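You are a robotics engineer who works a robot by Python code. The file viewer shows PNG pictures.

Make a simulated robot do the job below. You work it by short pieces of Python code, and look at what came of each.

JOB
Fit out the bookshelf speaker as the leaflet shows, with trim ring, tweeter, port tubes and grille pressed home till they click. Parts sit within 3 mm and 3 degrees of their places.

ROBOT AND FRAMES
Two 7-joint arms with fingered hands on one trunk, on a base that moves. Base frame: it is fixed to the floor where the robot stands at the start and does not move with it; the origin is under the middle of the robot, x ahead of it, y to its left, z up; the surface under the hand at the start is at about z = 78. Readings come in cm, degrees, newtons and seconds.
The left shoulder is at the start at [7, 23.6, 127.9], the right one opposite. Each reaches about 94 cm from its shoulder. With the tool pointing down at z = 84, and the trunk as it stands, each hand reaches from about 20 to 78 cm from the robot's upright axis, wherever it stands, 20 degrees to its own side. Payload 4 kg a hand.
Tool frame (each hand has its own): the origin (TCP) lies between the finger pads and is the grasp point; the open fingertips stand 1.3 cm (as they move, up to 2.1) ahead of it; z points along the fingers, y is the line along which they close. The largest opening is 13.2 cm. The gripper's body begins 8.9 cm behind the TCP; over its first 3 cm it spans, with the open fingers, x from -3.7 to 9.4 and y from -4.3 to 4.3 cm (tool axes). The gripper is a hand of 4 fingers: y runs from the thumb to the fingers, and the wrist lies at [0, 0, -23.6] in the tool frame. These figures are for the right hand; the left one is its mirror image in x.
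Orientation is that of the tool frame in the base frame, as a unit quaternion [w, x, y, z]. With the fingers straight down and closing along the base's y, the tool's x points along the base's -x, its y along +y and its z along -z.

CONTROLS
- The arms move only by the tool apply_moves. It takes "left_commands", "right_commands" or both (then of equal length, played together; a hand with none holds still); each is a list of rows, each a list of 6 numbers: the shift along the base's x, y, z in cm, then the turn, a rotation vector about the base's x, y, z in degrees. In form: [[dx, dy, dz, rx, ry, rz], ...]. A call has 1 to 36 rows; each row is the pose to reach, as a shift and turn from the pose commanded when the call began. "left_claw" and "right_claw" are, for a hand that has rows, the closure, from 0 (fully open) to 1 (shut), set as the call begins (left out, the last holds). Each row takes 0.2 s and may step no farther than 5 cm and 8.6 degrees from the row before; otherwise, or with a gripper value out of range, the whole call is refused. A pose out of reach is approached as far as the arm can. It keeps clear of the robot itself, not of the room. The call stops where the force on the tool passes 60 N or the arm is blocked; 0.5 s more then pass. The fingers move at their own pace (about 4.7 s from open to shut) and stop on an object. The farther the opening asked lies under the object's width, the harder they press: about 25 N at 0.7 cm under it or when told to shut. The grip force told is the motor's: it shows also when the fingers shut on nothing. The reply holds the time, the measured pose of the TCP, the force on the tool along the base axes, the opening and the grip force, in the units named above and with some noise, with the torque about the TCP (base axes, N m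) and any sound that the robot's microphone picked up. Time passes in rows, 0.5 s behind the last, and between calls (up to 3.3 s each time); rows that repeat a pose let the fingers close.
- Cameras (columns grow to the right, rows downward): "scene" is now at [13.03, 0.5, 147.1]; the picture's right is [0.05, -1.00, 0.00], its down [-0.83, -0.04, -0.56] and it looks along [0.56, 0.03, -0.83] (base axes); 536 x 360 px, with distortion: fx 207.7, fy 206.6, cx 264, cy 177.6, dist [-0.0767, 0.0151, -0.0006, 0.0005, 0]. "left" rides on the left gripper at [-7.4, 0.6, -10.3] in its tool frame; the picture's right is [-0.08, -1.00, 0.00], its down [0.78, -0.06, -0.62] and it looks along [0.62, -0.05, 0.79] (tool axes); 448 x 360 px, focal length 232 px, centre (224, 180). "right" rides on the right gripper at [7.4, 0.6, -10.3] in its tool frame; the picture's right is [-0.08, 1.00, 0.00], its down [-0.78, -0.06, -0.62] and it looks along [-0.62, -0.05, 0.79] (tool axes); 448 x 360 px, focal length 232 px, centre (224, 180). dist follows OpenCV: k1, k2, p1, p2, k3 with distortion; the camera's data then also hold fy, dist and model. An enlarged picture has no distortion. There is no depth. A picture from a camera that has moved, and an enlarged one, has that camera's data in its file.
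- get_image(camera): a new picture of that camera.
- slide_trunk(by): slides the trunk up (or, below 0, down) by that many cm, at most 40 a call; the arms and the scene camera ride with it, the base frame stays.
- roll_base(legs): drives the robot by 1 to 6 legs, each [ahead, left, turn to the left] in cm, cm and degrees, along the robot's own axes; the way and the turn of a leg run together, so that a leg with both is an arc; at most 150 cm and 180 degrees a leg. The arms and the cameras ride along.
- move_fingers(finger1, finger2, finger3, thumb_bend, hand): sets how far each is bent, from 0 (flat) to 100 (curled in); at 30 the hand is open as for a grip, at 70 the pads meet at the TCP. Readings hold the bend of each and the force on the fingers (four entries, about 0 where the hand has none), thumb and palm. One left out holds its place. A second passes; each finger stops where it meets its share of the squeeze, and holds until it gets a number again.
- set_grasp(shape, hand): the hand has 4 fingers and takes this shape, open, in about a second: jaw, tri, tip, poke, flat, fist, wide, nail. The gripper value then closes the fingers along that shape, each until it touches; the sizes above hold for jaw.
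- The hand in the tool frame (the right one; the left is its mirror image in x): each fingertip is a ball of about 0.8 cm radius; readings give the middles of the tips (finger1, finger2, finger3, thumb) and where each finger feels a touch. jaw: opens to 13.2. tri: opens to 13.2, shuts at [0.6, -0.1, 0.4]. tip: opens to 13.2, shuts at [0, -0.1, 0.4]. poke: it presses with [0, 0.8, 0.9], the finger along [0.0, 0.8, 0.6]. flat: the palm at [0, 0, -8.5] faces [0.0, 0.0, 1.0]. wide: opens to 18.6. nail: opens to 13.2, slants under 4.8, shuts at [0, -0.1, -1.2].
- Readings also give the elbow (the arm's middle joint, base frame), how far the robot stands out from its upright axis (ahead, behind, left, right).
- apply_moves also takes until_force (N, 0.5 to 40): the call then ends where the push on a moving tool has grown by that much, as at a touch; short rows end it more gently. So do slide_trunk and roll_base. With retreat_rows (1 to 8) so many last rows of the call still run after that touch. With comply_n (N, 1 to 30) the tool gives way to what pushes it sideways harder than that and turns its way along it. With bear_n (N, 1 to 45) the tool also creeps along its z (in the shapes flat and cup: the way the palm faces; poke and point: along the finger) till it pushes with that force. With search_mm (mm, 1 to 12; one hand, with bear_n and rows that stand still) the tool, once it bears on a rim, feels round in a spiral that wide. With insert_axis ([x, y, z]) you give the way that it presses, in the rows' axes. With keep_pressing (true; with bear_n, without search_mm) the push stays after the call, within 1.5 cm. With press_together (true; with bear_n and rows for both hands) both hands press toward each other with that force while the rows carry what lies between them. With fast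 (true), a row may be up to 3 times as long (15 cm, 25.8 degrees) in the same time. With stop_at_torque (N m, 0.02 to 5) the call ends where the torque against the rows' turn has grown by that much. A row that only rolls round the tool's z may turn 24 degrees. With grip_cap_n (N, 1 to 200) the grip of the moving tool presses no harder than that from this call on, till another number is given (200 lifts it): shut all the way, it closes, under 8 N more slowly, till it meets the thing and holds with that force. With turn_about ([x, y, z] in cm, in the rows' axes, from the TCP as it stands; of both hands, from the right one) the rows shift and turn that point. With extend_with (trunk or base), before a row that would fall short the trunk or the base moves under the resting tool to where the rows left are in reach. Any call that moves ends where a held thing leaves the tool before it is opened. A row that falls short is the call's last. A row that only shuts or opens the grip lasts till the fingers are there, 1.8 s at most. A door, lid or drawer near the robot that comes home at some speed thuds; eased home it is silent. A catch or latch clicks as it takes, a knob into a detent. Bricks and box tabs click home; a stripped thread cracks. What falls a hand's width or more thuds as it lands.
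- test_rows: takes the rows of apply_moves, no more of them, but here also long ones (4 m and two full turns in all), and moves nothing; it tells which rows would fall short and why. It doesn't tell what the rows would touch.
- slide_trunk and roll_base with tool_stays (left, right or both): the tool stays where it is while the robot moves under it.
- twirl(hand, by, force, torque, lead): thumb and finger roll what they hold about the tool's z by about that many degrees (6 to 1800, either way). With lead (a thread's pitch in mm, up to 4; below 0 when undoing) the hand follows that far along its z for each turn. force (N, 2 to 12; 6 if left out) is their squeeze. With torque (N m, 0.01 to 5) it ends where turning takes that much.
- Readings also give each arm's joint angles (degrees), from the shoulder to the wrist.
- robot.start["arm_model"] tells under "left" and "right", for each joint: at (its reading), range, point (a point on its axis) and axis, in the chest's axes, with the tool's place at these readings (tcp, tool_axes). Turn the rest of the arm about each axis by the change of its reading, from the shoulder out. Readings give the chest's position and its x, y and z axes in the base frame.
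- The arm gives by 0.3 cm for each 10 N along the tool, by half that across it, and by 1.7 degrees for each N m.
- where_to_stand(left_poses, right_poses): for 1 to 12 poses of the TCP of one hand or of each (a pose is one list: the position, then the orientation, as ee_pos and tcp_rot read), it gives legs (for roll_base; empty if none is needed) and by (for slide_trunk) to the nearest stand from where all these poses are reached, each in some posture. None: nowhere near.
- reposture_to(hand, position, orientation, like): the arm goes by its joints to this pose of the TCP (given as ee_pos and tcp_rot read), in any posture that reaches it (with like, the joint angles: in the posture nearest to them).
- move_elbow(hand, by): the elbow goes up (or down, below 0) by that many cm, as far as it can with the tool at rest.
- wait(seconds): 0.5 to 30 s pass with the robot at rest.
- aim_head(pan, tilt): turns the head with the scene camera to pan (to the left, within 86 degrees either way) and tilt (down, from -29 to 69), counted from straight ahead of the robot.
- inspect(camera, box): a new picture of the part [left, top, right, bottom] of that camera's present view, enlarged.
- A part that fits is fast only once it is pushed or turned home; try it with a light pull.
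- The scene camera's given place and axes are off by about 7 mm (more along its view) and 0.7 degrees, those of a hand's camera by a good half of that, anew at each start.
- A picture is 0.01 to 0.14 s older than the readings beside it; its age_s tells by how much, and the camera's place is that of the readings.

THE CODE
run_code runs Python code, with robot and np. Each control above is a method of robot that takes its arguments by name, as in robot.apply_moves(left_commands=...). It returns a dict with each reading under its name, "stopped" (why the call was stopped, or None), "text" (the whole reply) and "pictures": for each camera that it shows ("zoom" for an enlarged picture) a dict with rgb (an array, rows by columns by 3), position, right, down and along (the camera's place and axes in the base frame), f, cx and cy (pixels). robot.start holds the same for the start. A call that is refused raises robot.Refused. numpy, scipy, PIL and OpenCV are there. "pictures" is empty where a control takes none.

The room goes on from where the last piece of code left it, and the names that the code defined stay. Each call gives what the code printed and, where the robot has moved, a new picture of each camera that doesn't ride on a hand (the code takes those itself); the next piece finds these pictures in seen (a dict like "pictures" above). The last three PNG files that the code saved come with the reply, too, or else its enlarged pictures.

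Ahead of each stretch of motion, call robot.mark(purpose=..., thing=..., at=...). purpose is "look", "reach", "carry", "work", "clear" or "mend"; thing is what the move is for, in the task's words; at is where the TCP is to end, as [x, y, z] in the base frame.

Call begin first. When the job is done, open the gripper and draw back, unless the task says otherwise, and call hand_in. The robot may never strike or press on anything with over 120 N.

Request:
begin()

```text
The code runs in /workdir/runs/start0.
time: 0.0
left_ee_pos: [45.39, 32.31, 111.33]
left_tcp_rot: [0.0, 0.0, 1.0, 0.0]
left_ft_force: [0.3, 0.7, -1.2]
left_wrist_torque: [-0.02, -0.02, 0.03]
left_gripper_width: 13.18
left_grip_force: 0.0
left_shape: jaw
left_bend: [30.0, 30.0, 30.0, 30.0]
left_finger forces: [0.1, 0.1, 0.0, 0.1, 0.0, 0.0]
left_fingertips: [[-2.31, 7.41, 0.51], [-0.04, 7.47, 0.56], [2.24, 7.37, 0.47], [-0.01, -7.6, 0.39]]
left_joint angles: [-20.6, 141.5, 21.1, 120.0, -55.0, 34.9, -119.1]
left_elbow: [19.55, 44.32, 152.9]
right_ee_pos: [40.46, -7.35, 118.74]
right_tcp_rot: [0.0, 0.0, 1.0, -0.001]
right_ft_force: [-0.4, -0.8, 0.5]
right_wrist_torque: [0.0, 0.02, -0.01]
right_gripper_width: 13.18
right_grip_force: 0.1
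right_shape: jaw
right_bend: [30.0, 30.0, 30.0, 30.0]
right_finger forces: [0.0, 0.1, 0.0, 0.0, 0.0, 0.0]
right_fingertips: [[2.34, 7.4, 0.54], [0.08, 7.42, 0.47], [-2.27, 7.41, 0.53], [-0.03, -7.58, 0.39]]
right_joint angles: [131.0, 25.6, -95.5, 117.5, -83.6, 38.3, 92.3]
right_elbow: [31.98, -35.87, 149.18]
trunk travel left (down, up): [-75.8, 18.2]
robot x, y, heading: [-0.26, -0.46, -0.0]
stands out: [55.4, 28.8, 52.7, 42.0]
chest position: [0.44, 0.14, 127.8]
chest axes: [[1.0, 0.0, -0.003], [0.0, 1.0, -0.0008], [0.003, 0.0008, 1.0]]
head pan, tilt: [2.9, 55.6]
at 0 s; pictures: scene
```

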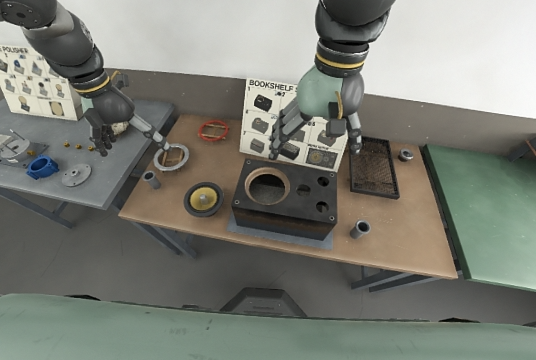

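```python
from PIL import Image
import os
print(os.getcwd())
print(robot.start.keys())
def save(p,name,scale=1):
    im=Image.fromarray(p['rgb'].astype(np.uint8))
    if scale!=1: im=im.resize((int(im.width*scale),int(im.height*scale)),Image.LANCZOS)
    im.save(name)
r=robot.inspect(camera='scene',box=[230,70,360,180])
print(r['text'])
z=r['pictures']['zoom']; print({k:v for k,v in z.items() if k!='rgb'}, z['rgb'].shape)
save(z,'leaf.png')
r=robot.get_image(camera='right'); pr=r['pictures']['right']; save(pr,'r.png',2)
r=robot.get_image(camera='left'); pl=r['pictures']['left']; save(pl,'l.png',2)
print({k:v for k,v in pr.items() if k!='rgb'})
print({k:v for k,v in pl.items() if k!='rgb'})
print({k:v for k,v in robot.start['pictures']['scene'].items() if k!='rgb'})
```

```text
/workdir/runs/start0
dict_keys(['stopped', 'text', 'time', 'left_ee_pos', 'left_tcp_rot', 'left_ft_force', 'left_wrist_torque', 'left_gripper_width', 'left_grip_force', 'left_shape', 'left_bend', 'left_finger forces', 'left_fingertips', 'left_joint angles', 'left_elbow', 'right_ee_pos', 'right_tcp_rot', 'right_ft_force', 'right_wrist_torque', 'right_gripper_width', 'right_grip_force', 'right_shape', 'right_bend', 'right_finger forces', 'right_fingertips', 'right_joint angles', 'right_elbow', 'trunk travel left (down, up)', 'robot x, y, heading', 'stands out', 'chest position', 'chest axes', 'head pan, tilt', 'pictures', 'arm_model'])
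3.12 times; it has an f, cx and cy of its own
{'position': array([ 13.03,   0.5 , 147.1 ]), 'right': array([ 5.110e-02, -9.987e-01,  6.000e-04]), 'down': array([-0.8259, -0.0426, -0.5622]), 'along': array([ 0.5615,  0.0282, -0.827 ]), 'f': 648.1, 'cx': 167.2, 'cy': 349.5, 'age_s': 0.023} (357, 536, 3)
{'position': array([ 33.05,  -6.89, 128.84]), 'right': array([ 0.0786,  0.9969, -0.0012]), 'down': array([ 0.7859, -0.0613,  0.6154]), 'along': array([ 0.6134, -0.0494, -0.7882]), 'f': 231.9, 'cx': 224.0, 'cy': 180.0, 'age_s': 0.027}
{'position': array([ 52.71,  32.95, 121.69]), 'right': array([ 0.0769, -0.997 ,  0.001 ]), 'down': array([-0.7847, -0.0599,  0.617 ]), 'along': array([-0.6152, -0.0483, -0.787 ]), 'f': 231.9, 'cx': 224.0, 'cy': 180.0, 'age_s': 0.038}
{'position': array([ 13.03,   0.5 , 147.1 ]), 'right': array([ 5.110e-02, -9.987e-01,  6.000e-04]), 'down': array([-0.8259, -0.0426, -0.5622]), 'along': array([ 0.5615,  0.0282, -0.827 ]), 'f': 207.7, 'cx': 264.0, 'cy': 177.6, 'fy': 206.6, 'dist': array([-0.0767,  0.0151, -0.0006,  0.0005,  0.    ]), 'model': 'radial', 'age_s': 0.023}
at 0 s; pictures: leaf.png, r.png, l.png
```

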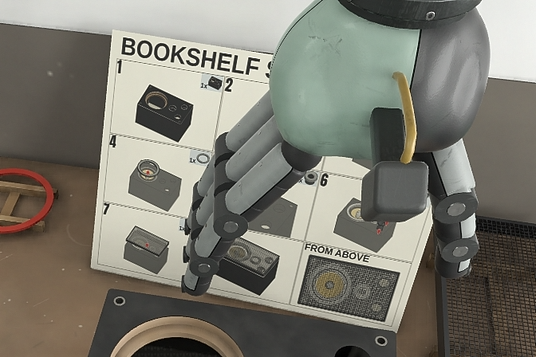

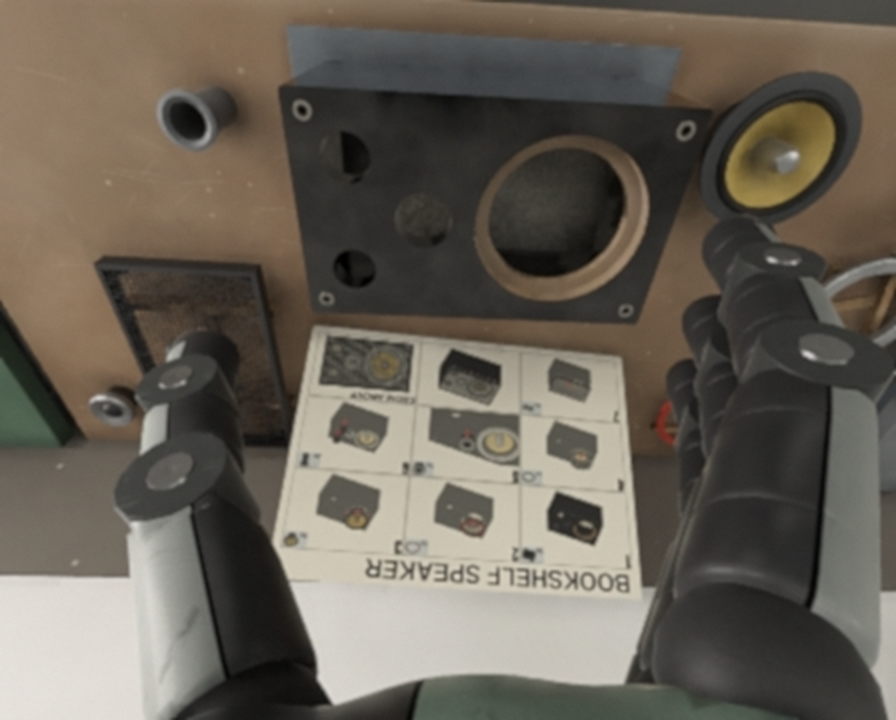

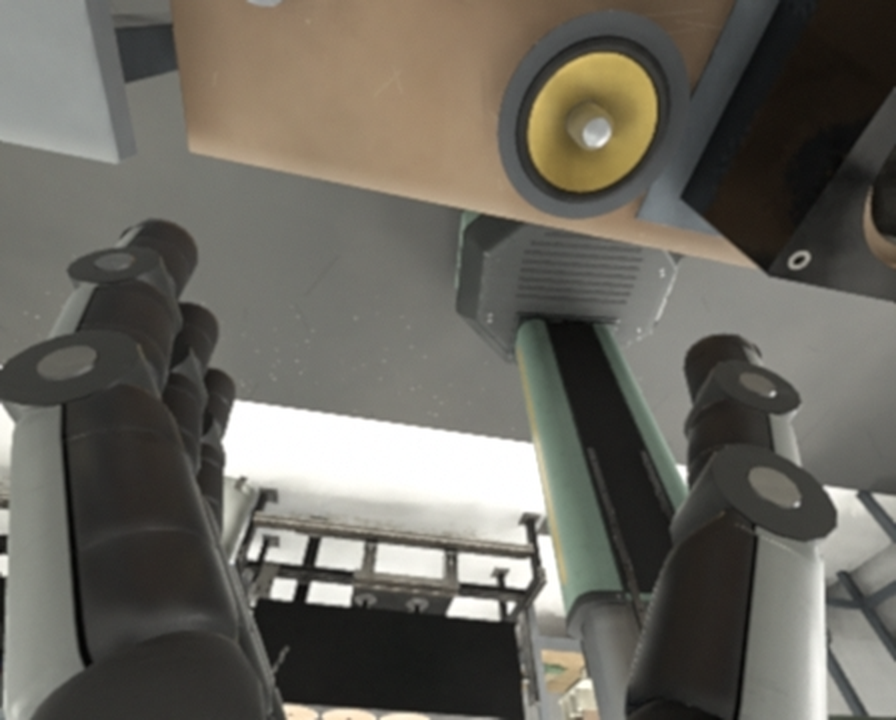

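```python
def zoom(cam,box,name,rot=False,scale=2):
    r=robot.inspect(camera=cam,box=[int(b) for b in box]); z=r['pictures']['zoom']
    im=Image.fromarray(z['rgb'].astype(np.uint8))
    if rot: im=im.rotate(180)
    im=im.resize((int(im.width*scale),int(im.height*scale)),Image.LANCZOS); im.save(name); return z
z=zoom('right',[130,155,325,305],'a.png',True,2.5)
z=zoom('right',[240,230,325,290],'b.png',True)
z=zoom('right',[140,225,225,290],'c.png',True)
```

```text
at 0 s; pictures: a.png, b.png, c.png
```

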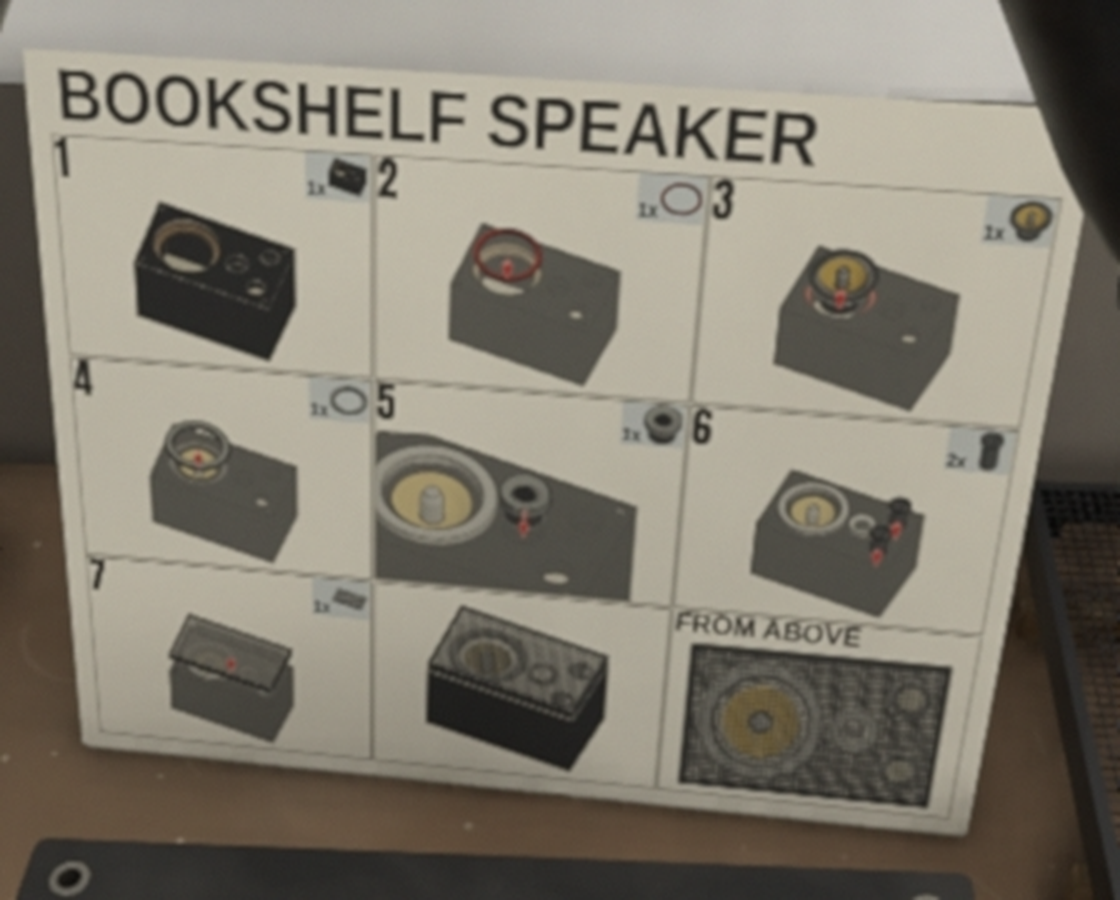

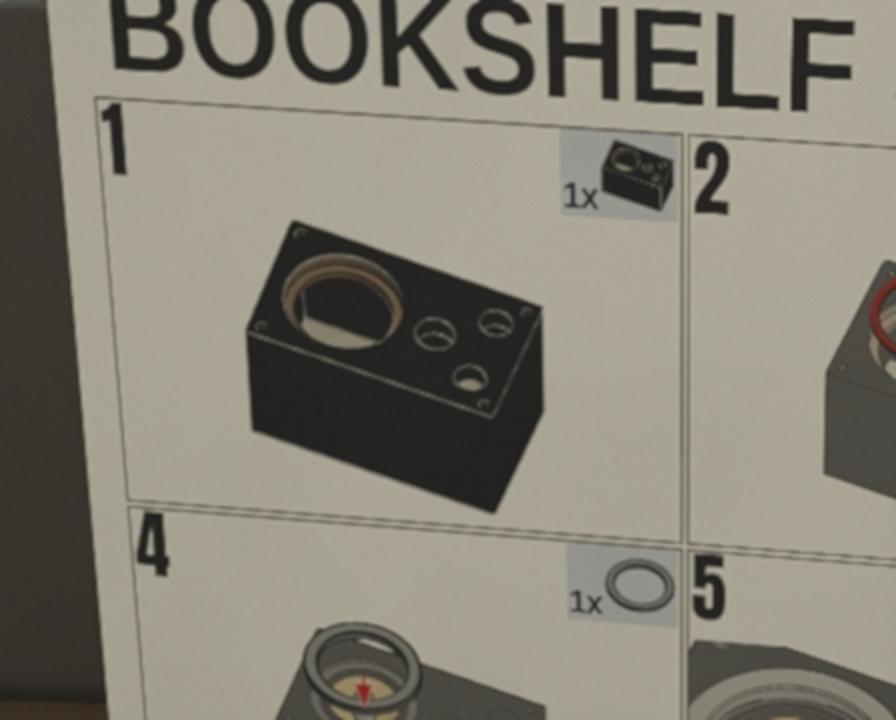

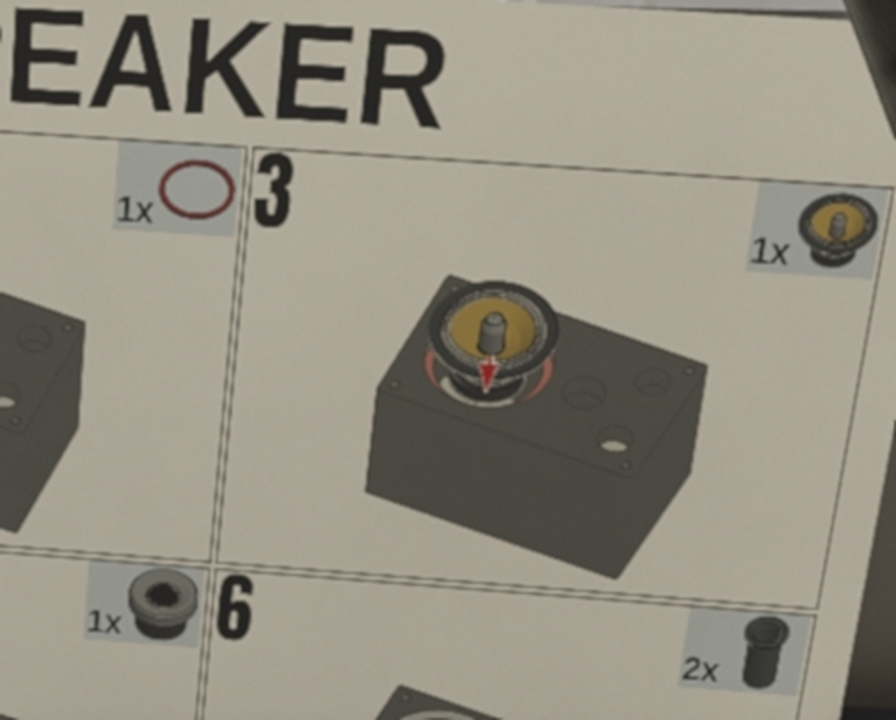

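```python
z=zoom('right',[200,228,268,284],'a.png',True)
z=zoom('right',[195,192,270,250],'b.png',True)
z=zoom('right',[140,160,215,235],'c.png',True)
```

```text
at 0 s; pictures: a.png, b.png, c.png
```

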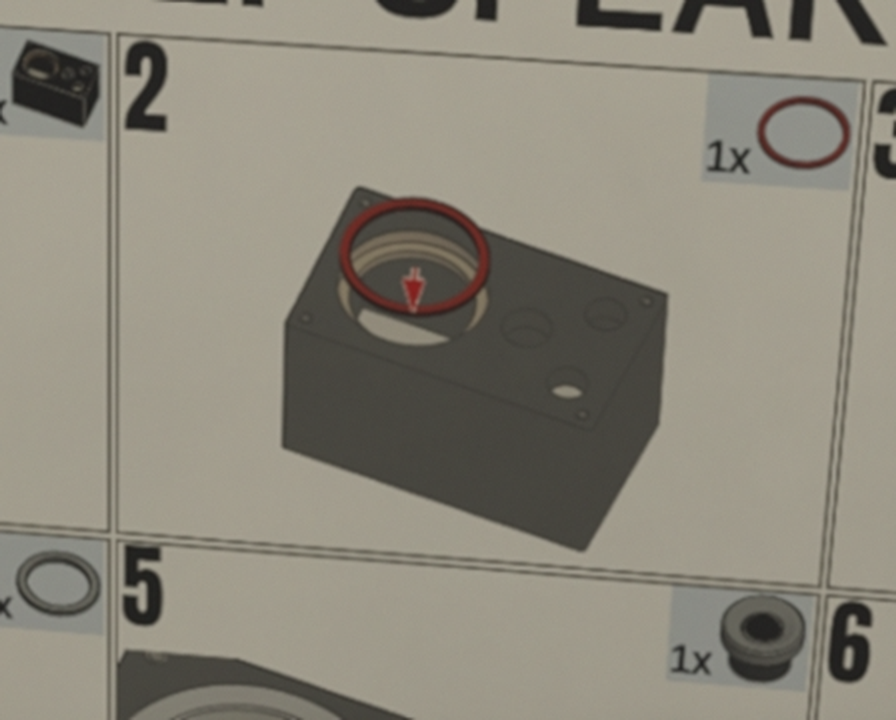

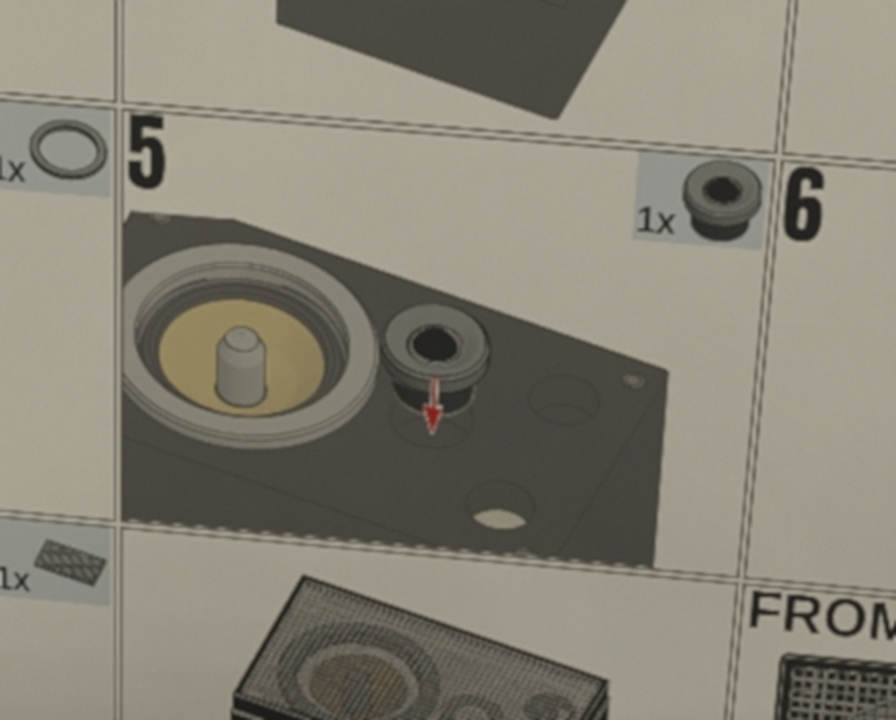

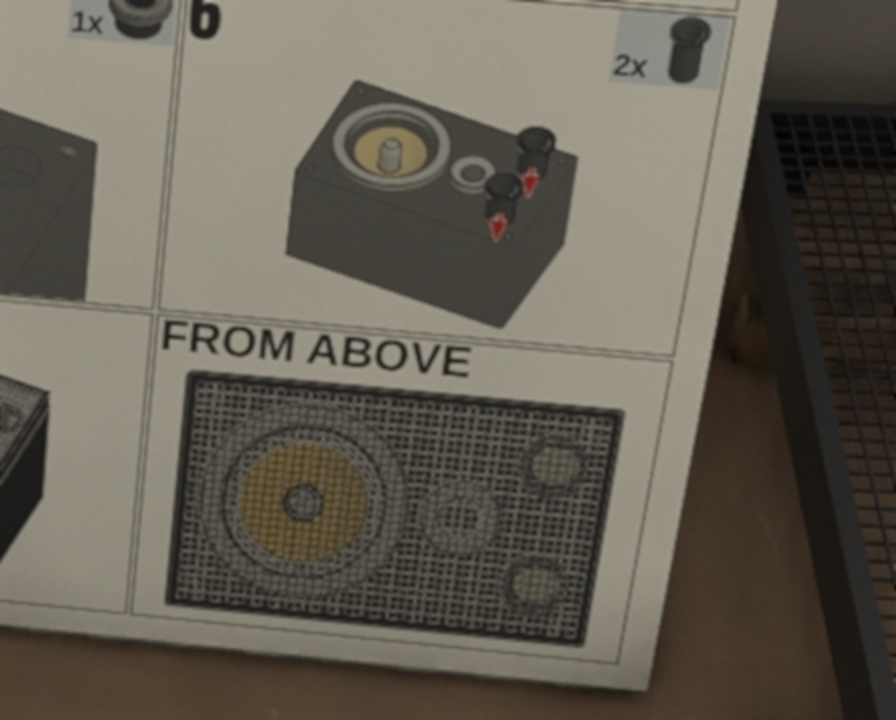

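```python
z=zoom('right',[245,172,320,240],'a.png',True)
zA=zoom('scene',[130,110,250,225],'b.png')
zB=zoom('scene',[320,125,440,245],'c.png')
```

```text
at 0 s; pictures: a.png, b.png, c.png
```

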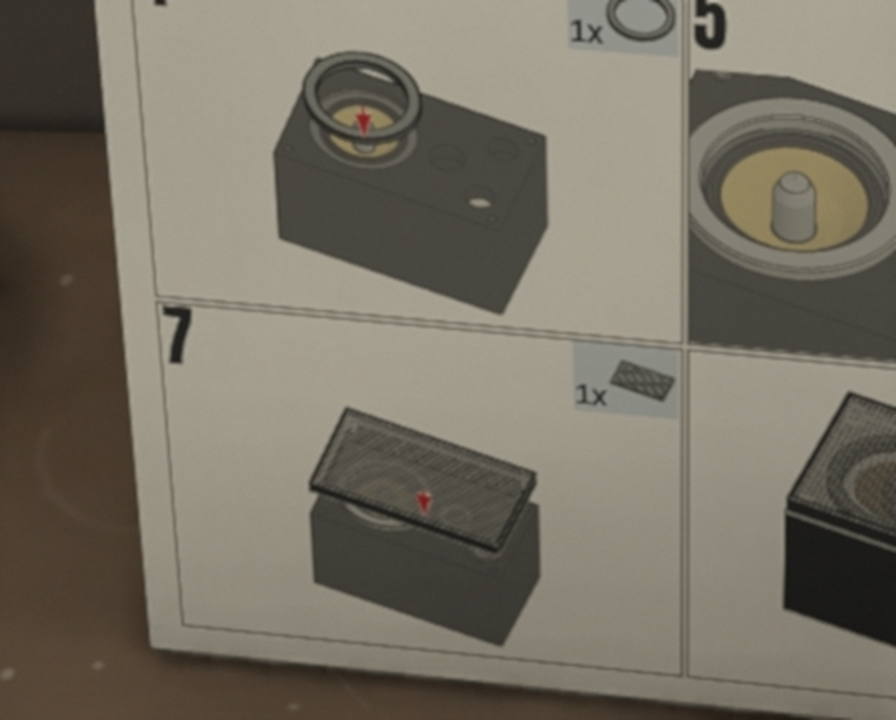

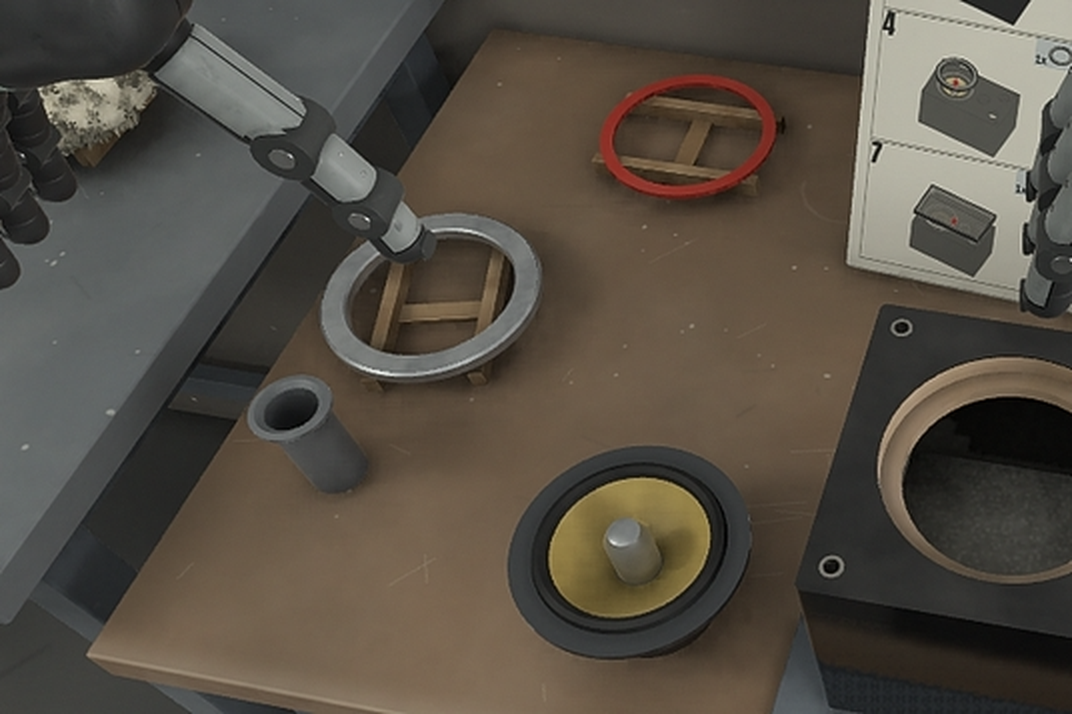

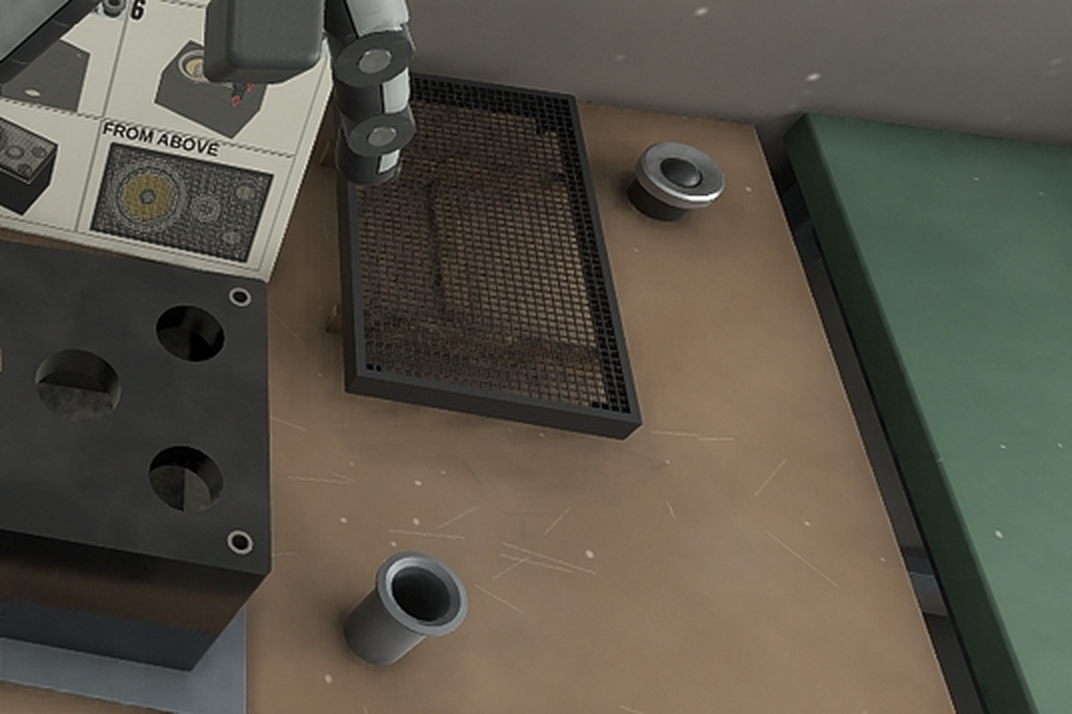

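```python
import cv2
from scipy.spatial.transform import Rotation as R, Slerp
from scipy.optimize import least_squares
Z={}
def ray(p,u,v):
    if 'dist' in p and p.get('dist') is not None:
        K=np.array([[p['f'],0,p['cx']],[0,p.get('fy',p['f']),p['cy']],[0,0,1]])
        x,y=cv2.undistortPoints(np.array([[[u,v]]],float),K,np.array(p['dist']))[0,0]
    else:
        x=(u-p['cx'])/p['f']; y=(v-p['cy'])/p['f']
    d=np.array(p['along'])+x*np.array(p['right'])+y*np.array(p['down'])
    return np.array(p['position'],float), d/np.linalg.norm(d)
def onz(p,u,v,z):
    o,d=ray(p,u,v); return o+d*(z-o[2])/d[2]
def proj(p,X):
    X=np.atleast_2d(X)-np.array(p['position'])
    x=X@p['right']/(X@p['along']); y=X@p['down']/(X@p['along'])
    if p.get('dist') is not None:
        k1,k2,p1,p2,k3=p['dist']; r2=x*x+y*y; c=1+k1*r2+k2*r2*r2+k3*r2**3
        x,y=x*c+2*p1*x*y+p2*(r2+2*x*x), y*c+p1*(r2+2*y*y)+2*p2*x*y
    return np.stack([p['cx']+p['f']*x,p['cy']+p.get('fy',p['f'])*y],1)
def tri(obs):
    A=np.zeros((3,3));b=np.zeros(3);rs=[ray(*o) for o in obs]
    for o,d in rs:
        M=np.eye(3)-np.outer(d,d);A+=M;b+=M@o
    X=np.linalg.solve(A,b)
    return X,[float(np.linalg.norm(np.cross(X-o,d))) for o,d in rs]
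Z['s_box']=zoom('scene',[222,150,347,252],'a.png')
Z['r_box']=zoom('right',[130,5,365,175],'b.png')
Z['l_box']=zoom('left',[240,0,448,165],'c.png')
for k in Z: print(k,{kk:v for kk,v in Z[k].items() if kk in('f','cx','cy')},Z[k]['rgb'].shape)
```

```text
s_box {'f': 709.6, 'cx': 195.7, 'cy': 95.9} (357, 536, 3)
r_box {'f': 442.1, 'cx': 179.2, 'cy': 343.1} (360, 448, 3)
l_box {'f': 499.4, 'cx': -34.5, 'cy': 387.7} (360, 448, 3)
at 0 s; pictures: a.png, b.png, c.png
```

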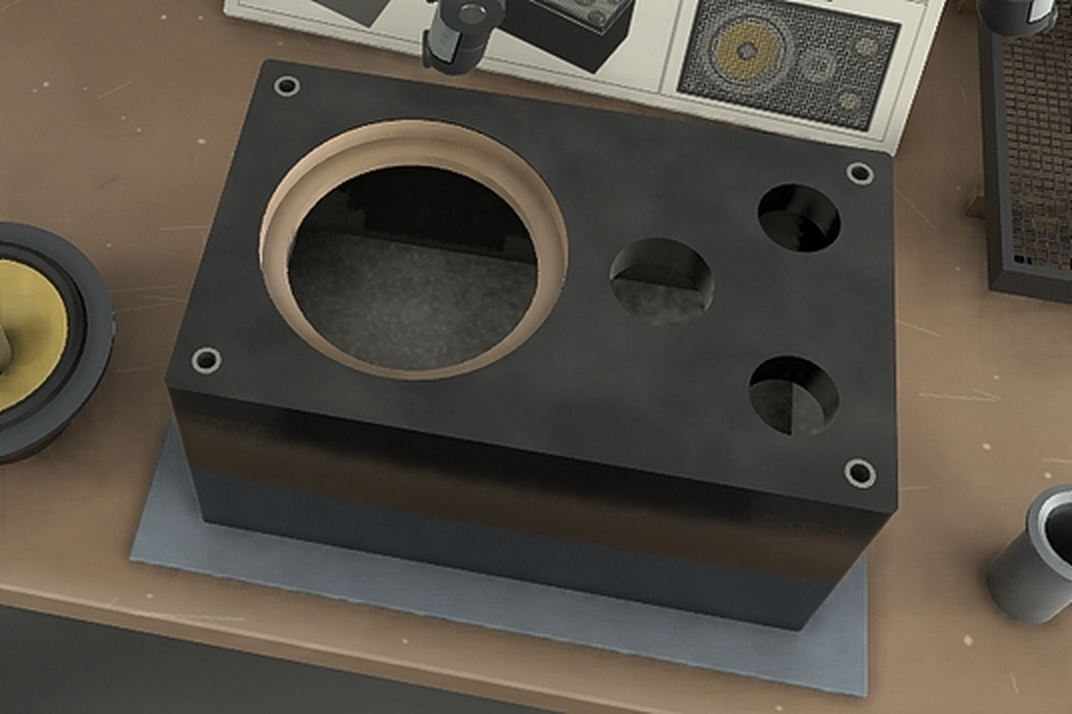

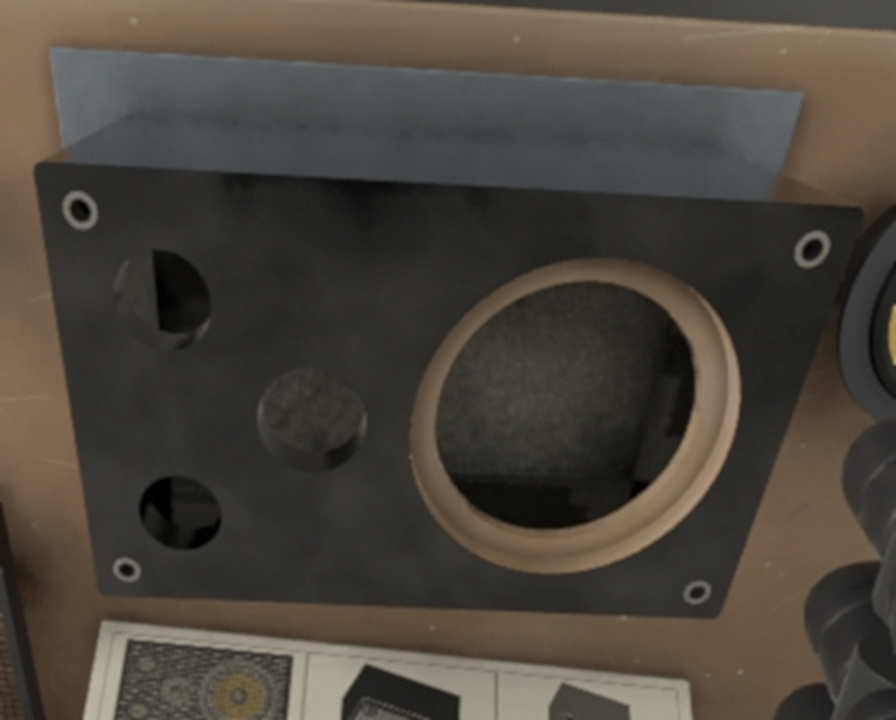

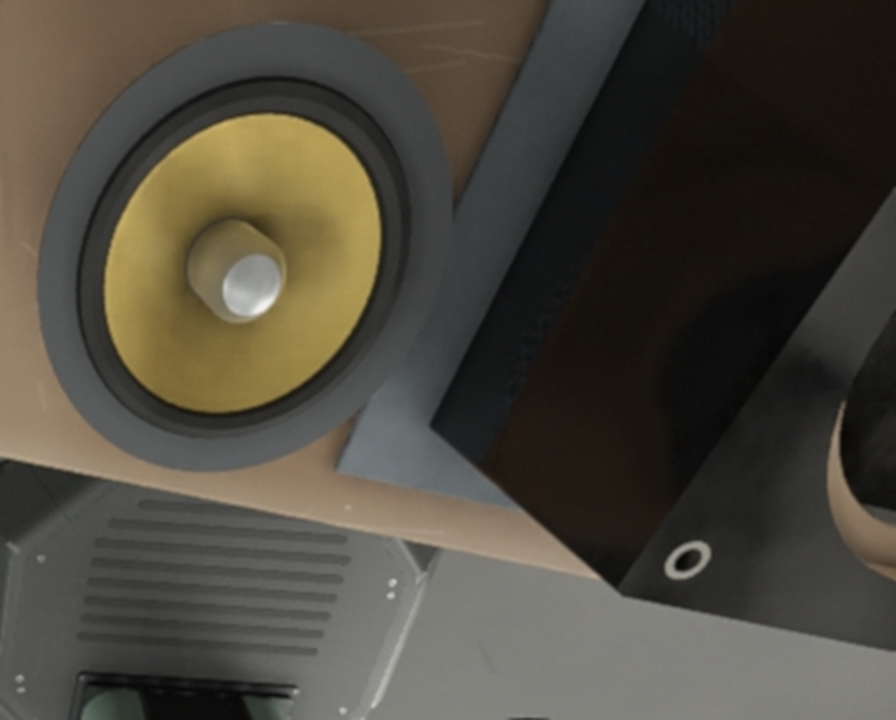

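```python
s,rr,l=Z['s_box'],Z['r_box'],Z['l_box']
pts={'NL':[(s,206,360),(rr,812,248),(l,688,560)],'NR':[(s,860,473),(rr,80,210)],'FL':[(s,286.5,86),(rr,697,592)],'FR':[(s,860,173.5),(rr,126,570)],
'matL':[(s,130,558),(rr,803,92),(l,337,471)],'matR':[(s,866,697),(rr,51,47)],'spot1':[(s,150,596),(rr,783,50),(l,347,507)],'spot2':[(s,405,641),(rr,516,39)],'spot3':[(s,779,708),(rr,134,20)],'botL':[(s,204,520),(l,432,427)]}
np.set_printoptions(precision=2,suppress=True)
for k,o in pts.items():
    o=[(p,u/2,v/2) for p,u,v in o]
    X,e=tri(o); print(k,X,np.round(e,2))
    if len(o)==3:
        for i,j in((0,1),(0,2),(1,2)): print('    ',i,j,*tri([o[i],o[j]]))
Z['s_gask']=zoom('scene',[190,113,240,148],'a.png')
Z['s_trim']=zoom('scene',[145,138,200,178],'b.png')
Z['s_woof']=zoom('scene',[175,178,232,222],'c.png')
for k in Z: print(k,{kk:v for kk,v in Z[k].items() if kk in('f','cx','cy')},Z[k]['rgb'].shape)
```

```text
NL [40.99  9.22 93.68] [0.76 0.62 0.28]
     0 1 [42.28 10.4  90.16] [0.1548218486192861, 0.15482184861928652]
     0 2 [40.67  9.37 93.82] [0.46914905521208816, 0.4691490552120894]
     1 2 [41.24  8.94 93.93] [0.26815504185099504, 0.2681550418509879]
NR [ 39.05 -18.91  88.25] [0.04 0.04]
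FL [57.91  8.18 90.53] [0.22 0.22]
FR [ 58.1  -22.47  84.39] [0.06 0.06]
matL [37.58 14.07 78.6 ] [0.89 0.77 0.34]
     0 1 [38.77 15.79 73.4 ] [0.05684266216705838, 0.056842662167060305]
     0 2 [37.21 14.24 78.86] [0.5407562167195094, 0.5407562167195136]
     1 2 [37.92 13.73 78.99] [0.34808849235790285, 0.3480884923578976]
matR [ 33.89 -23.09  71.84] [0.06 0.06]
spot1 [35.86 12.9  78.23] [0.88 0.78 0.34]
     0 1 [36.89 14.5  73.06] [0.06367170049194626, 0.06367170049196015]
     0 2 [35.48 13.05 78.47] [0.5253154789022547, 0.5253154789022705]
     1 2 [36.23 12.59 78.67] [0.36347803523039607, 0.36347803523039346]
spot2 [35.4   0.94 72.43] [0.06 0.06]
spot3 [ 33.12 -18.53  71.77] [0.04 0.04]
botL [39.39 10.83 78.86] [0.56 0.56]
s_box {'f': 709.6, 'cx': 195.7, 'cy': 95.9} (357, 536, 3)
r_box {'f': 442.1, 'cx': 179.2, 'cy': 343.1} (360, 448, 3)
l_box {'f': 499.4, 'cx': -34.5, 'cy': 387.7} (360, 448, 3)
s_gask {'f': 2051.5, 'cx': 758.5, 'cy': 652.0} (357, 536, 3)
s_trim {'f': 1796.2, 'cx': 1075.9, 'cy': 353.2} (357, 536, 3)
s_woof {'f': 1646.2, 'cx': 754.0, 'cy': -3.0} (357, 536, 3)
at 0 s; pictures: a.png, b.png, c.png
```

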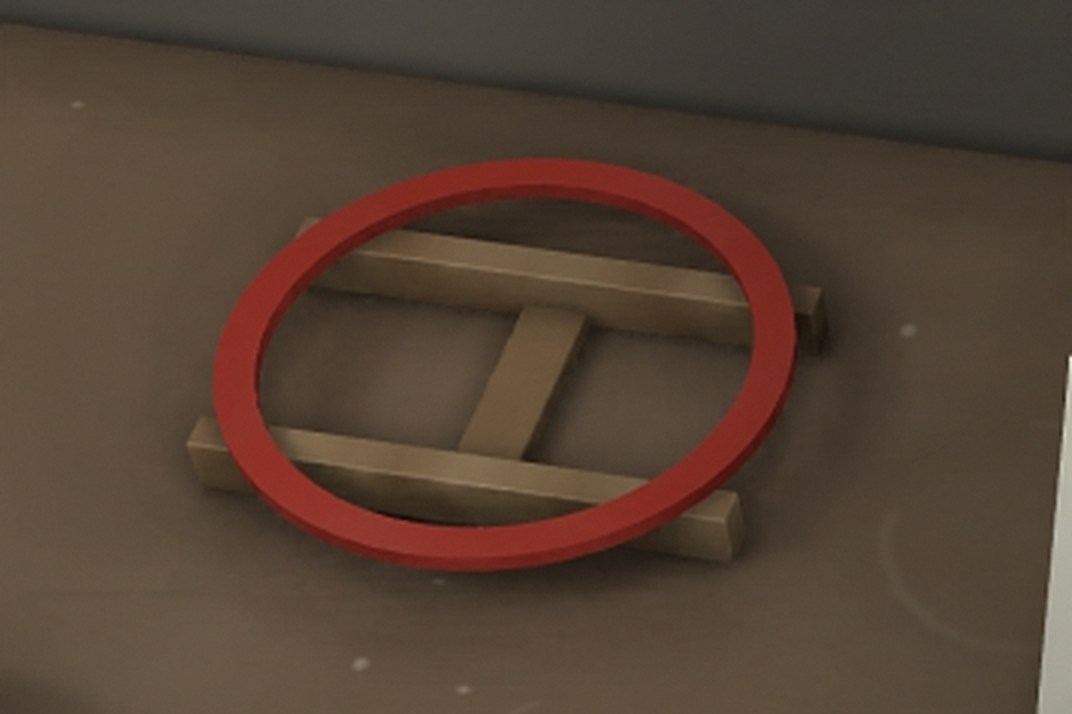

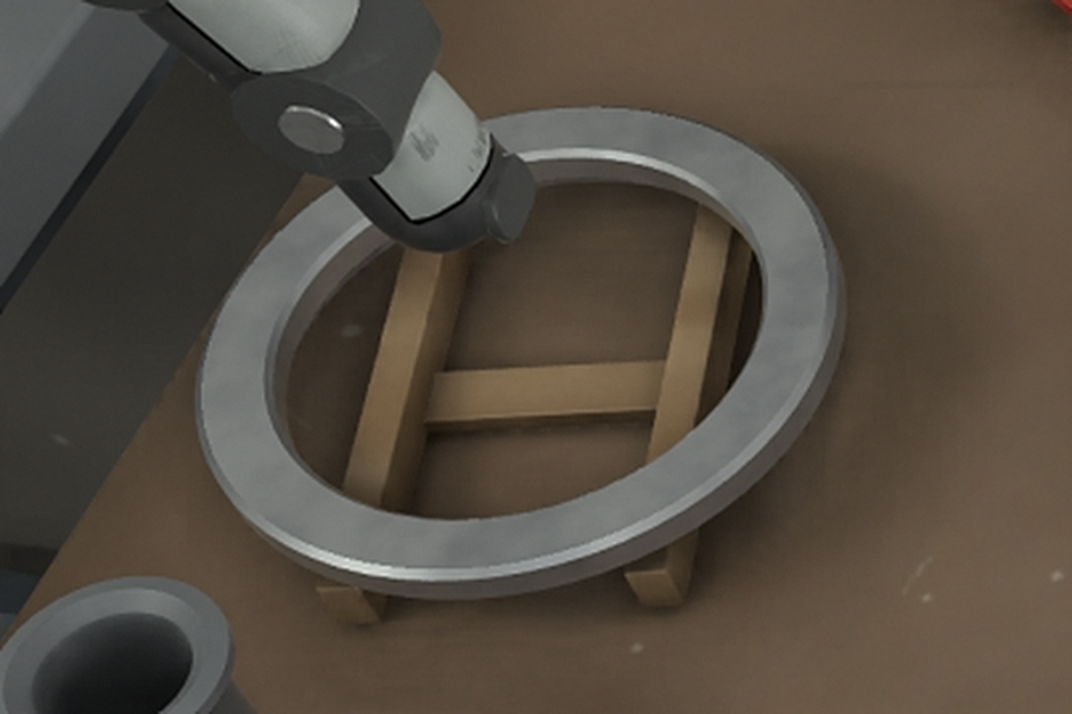

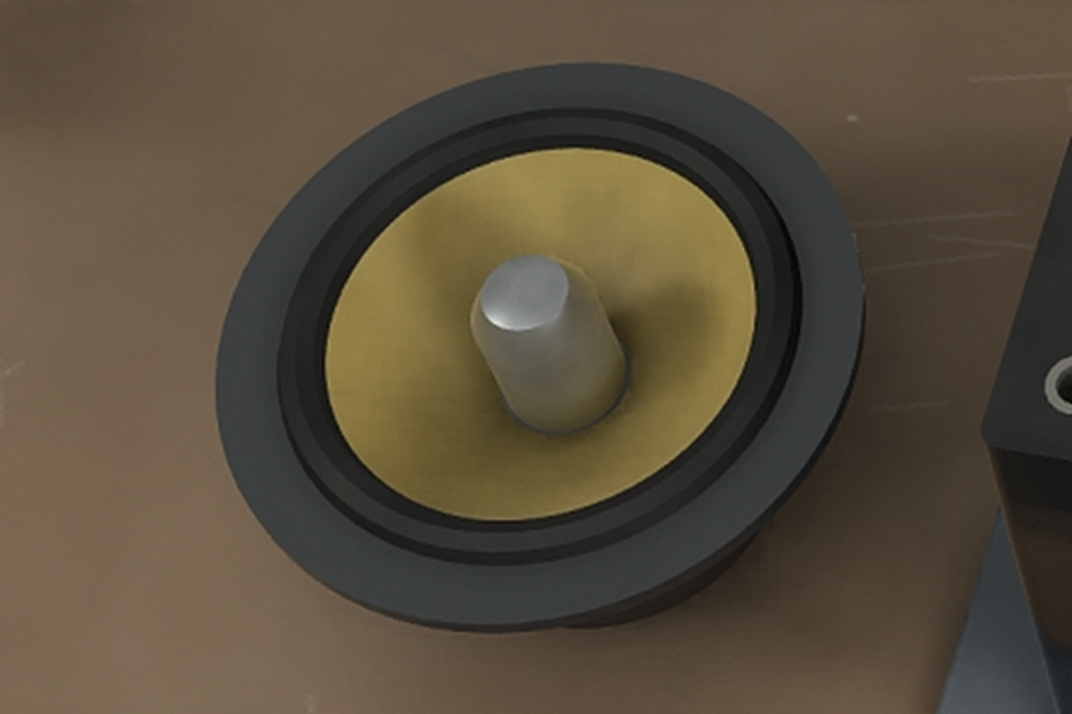

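```python
Z['s_lh']=zoom('scene',[75,85,185,165],'a.png')
Z['s_rh']=zoom('scene',[260,85,375,165],'b.png')
Z['s_hole']=zoom('scene',[238,163,298,208],'c.png')
```

```text
at 0 s; pictures: a.png, b.png, c.png
```

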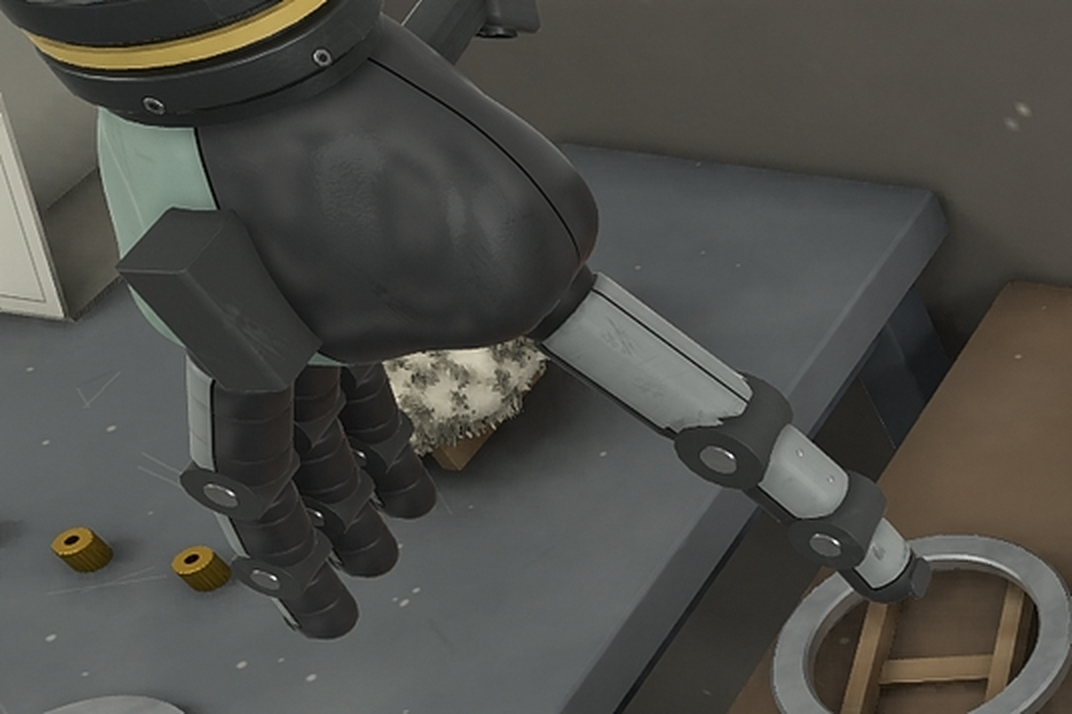

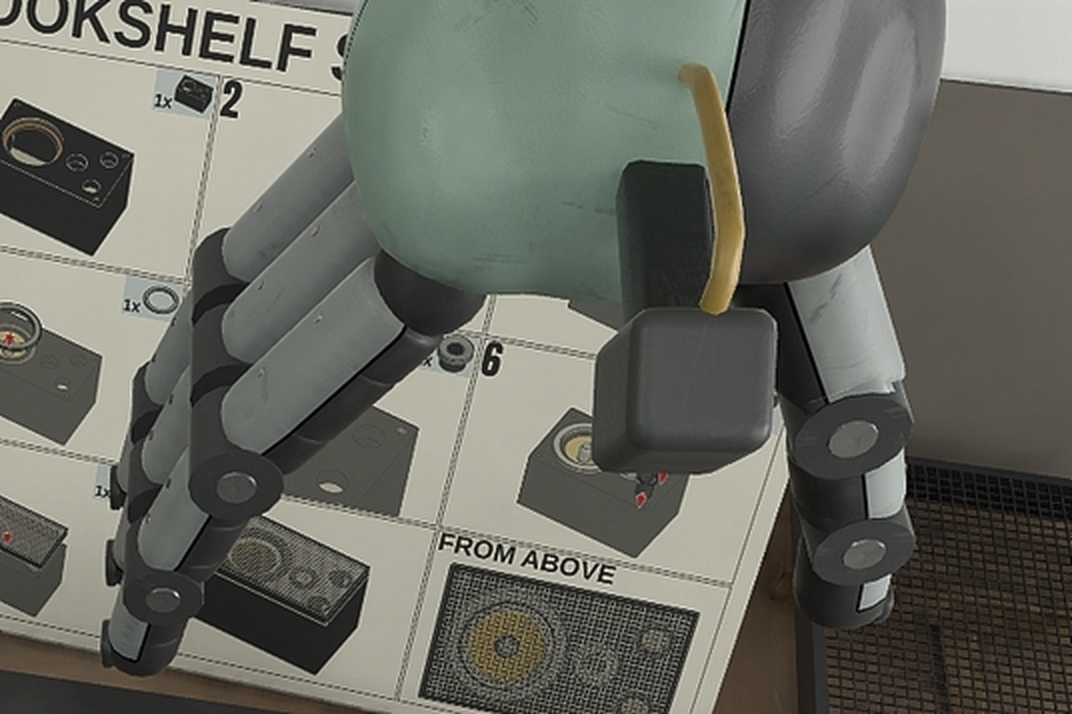

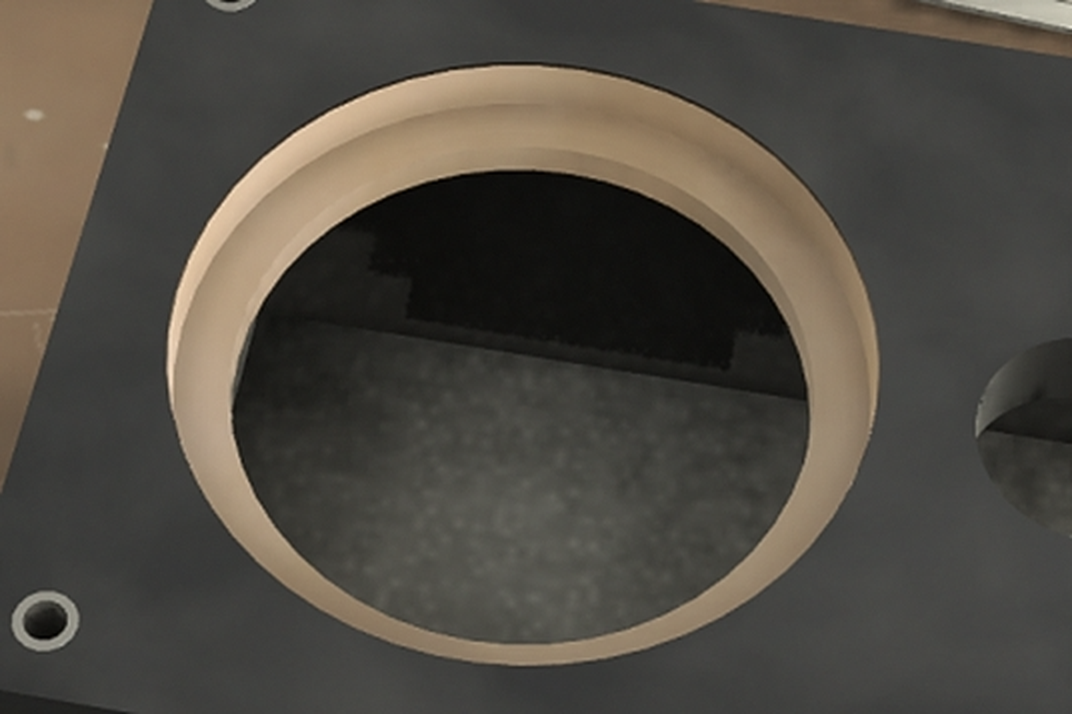

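```python
import time
from scipy import ndimage as ndi
SZ={'scene':(536,360),'left':(448,360),'right':(448,360)}
def insp(cam,box):
    z=robot.inspect(camera=cam,box=[int(round(b)) for b in box])['pictures']['zoom']; z=dict(z); z['cam']=cam; return z
def img(cam):
    z=dict(robot.get_image(camera=cam)['pictures'][cam]); z['cam']=cam; return z
t=time.time()
np.set_printoptions(precision=4,suppress=True)
for i in range(3):
    z=insp('right',[100,20,175,80]); print(z['position'],z['along'],z['right'],z['f'],z['cx'],z['cy'])
for i in range(2):
    z=insp('scene',[100,20,190,80]); print(z['position'],z['along'],z['right'],z['f'],z['cx'],z['cy'])
print(time.time()-t)
np.set_printoptions(precision=2,suppress=True)
def tiles(cam,box,w):
    W,H=SZ[cam]; h=w*H/W; out=[]
    nx=max(1,int(np.ceil((box[2]-box[0])/(w*0.9)))); ny=max(1,int(np.ceil((box[3]-box[1])/(h*0.9))))
    for x in np.linspace(box[0],box[2]-w,nx):
        for y in np.linspace(box[1],box[3]-h,ny):
            out.append(insp(cam,[x,y,x+w,y+h]))
    return out
T0={'scene':tiles('scene',[115,110,460,280],100),'right':tiles('right',[0,0,448,230],110),'left':tiles('left',[80,0,448,150],110)}
print({k:len(v) for k,v in T0.items()},time.time()-t)
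def ortho(ps,z,xr,yr,res,P=proj):
    xs=np.arange(xr[1],xr[0],-res); ys=np.arange(yr[1],yr[0],-res)
    XX,YY=np.meshgrid(xs,ys,indexing='ij'); X=np.stack([XX.ravel(),YY.ravel(),np.full(XX.size,z)],1)
    out=np.zeros(XX.shape+(3,),np.uint8)
    for p in ps:
        uv=(P(p,X)-0.5).reshape(XX.shape+(2,)).astype(np.float32); H,W=p['rgb'].shape[:2]
        m=(uv[...,0]>1)&(uv[...,0]<W-2)&(uv[...,1]>1)&(uv[...,1]<H-2)&(((X-p['position'])@p['along'])>0).reshape(XX.shape)
        w=cv2.remap(p['rgb'].astype(np.uint8),uv[...,0],uv[...,1],cv2.INTER_CUBIC); out[m]=w[m]
    return out
for k,n in zip(T0,'abc'):
    Image.fromarray(ortho(T0[k],78.4,(28,90),(-60,55),0.08)).save(n+'.png')
```

```text
[ 33.05  -6.89 128.84] [ 0.6134 -0.0494 -0.7882] [ 0.0786  0.9969 -0.0012] 1385.1 740.7 956.5
[ 33.05  -6.89 128.84] [ 0.6134 -0.0494 -0.7882] [ 0.0786  0.9969 -0.0012] 1385.1 740.7 956.5
[ 33.05  -6.89 128.84] [ 0.6134 -0.0494 -0.7882] [ 0.0786  0.9969 -0.0012] 1385.1 740.7 956.5
[ 13.03   0.5  147.1 ] [ 0.5615  0.0282 -0.827 ] [ 0.0511 -0.9987  0.0006] 1045.7 907.7 864.4
[ 13.03   0.5  147.1 ] [ 0.5615  0.0282 -0.827 ] [ 0.0511 -0.9987  0.0006] 1045.7 907.7 864.4
2.3177835941314697
{'scene': 12, 'right': 15, 'left': 8} 23.202719926834106
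at 0 s; pictures: a.png, b.png, c.png
```

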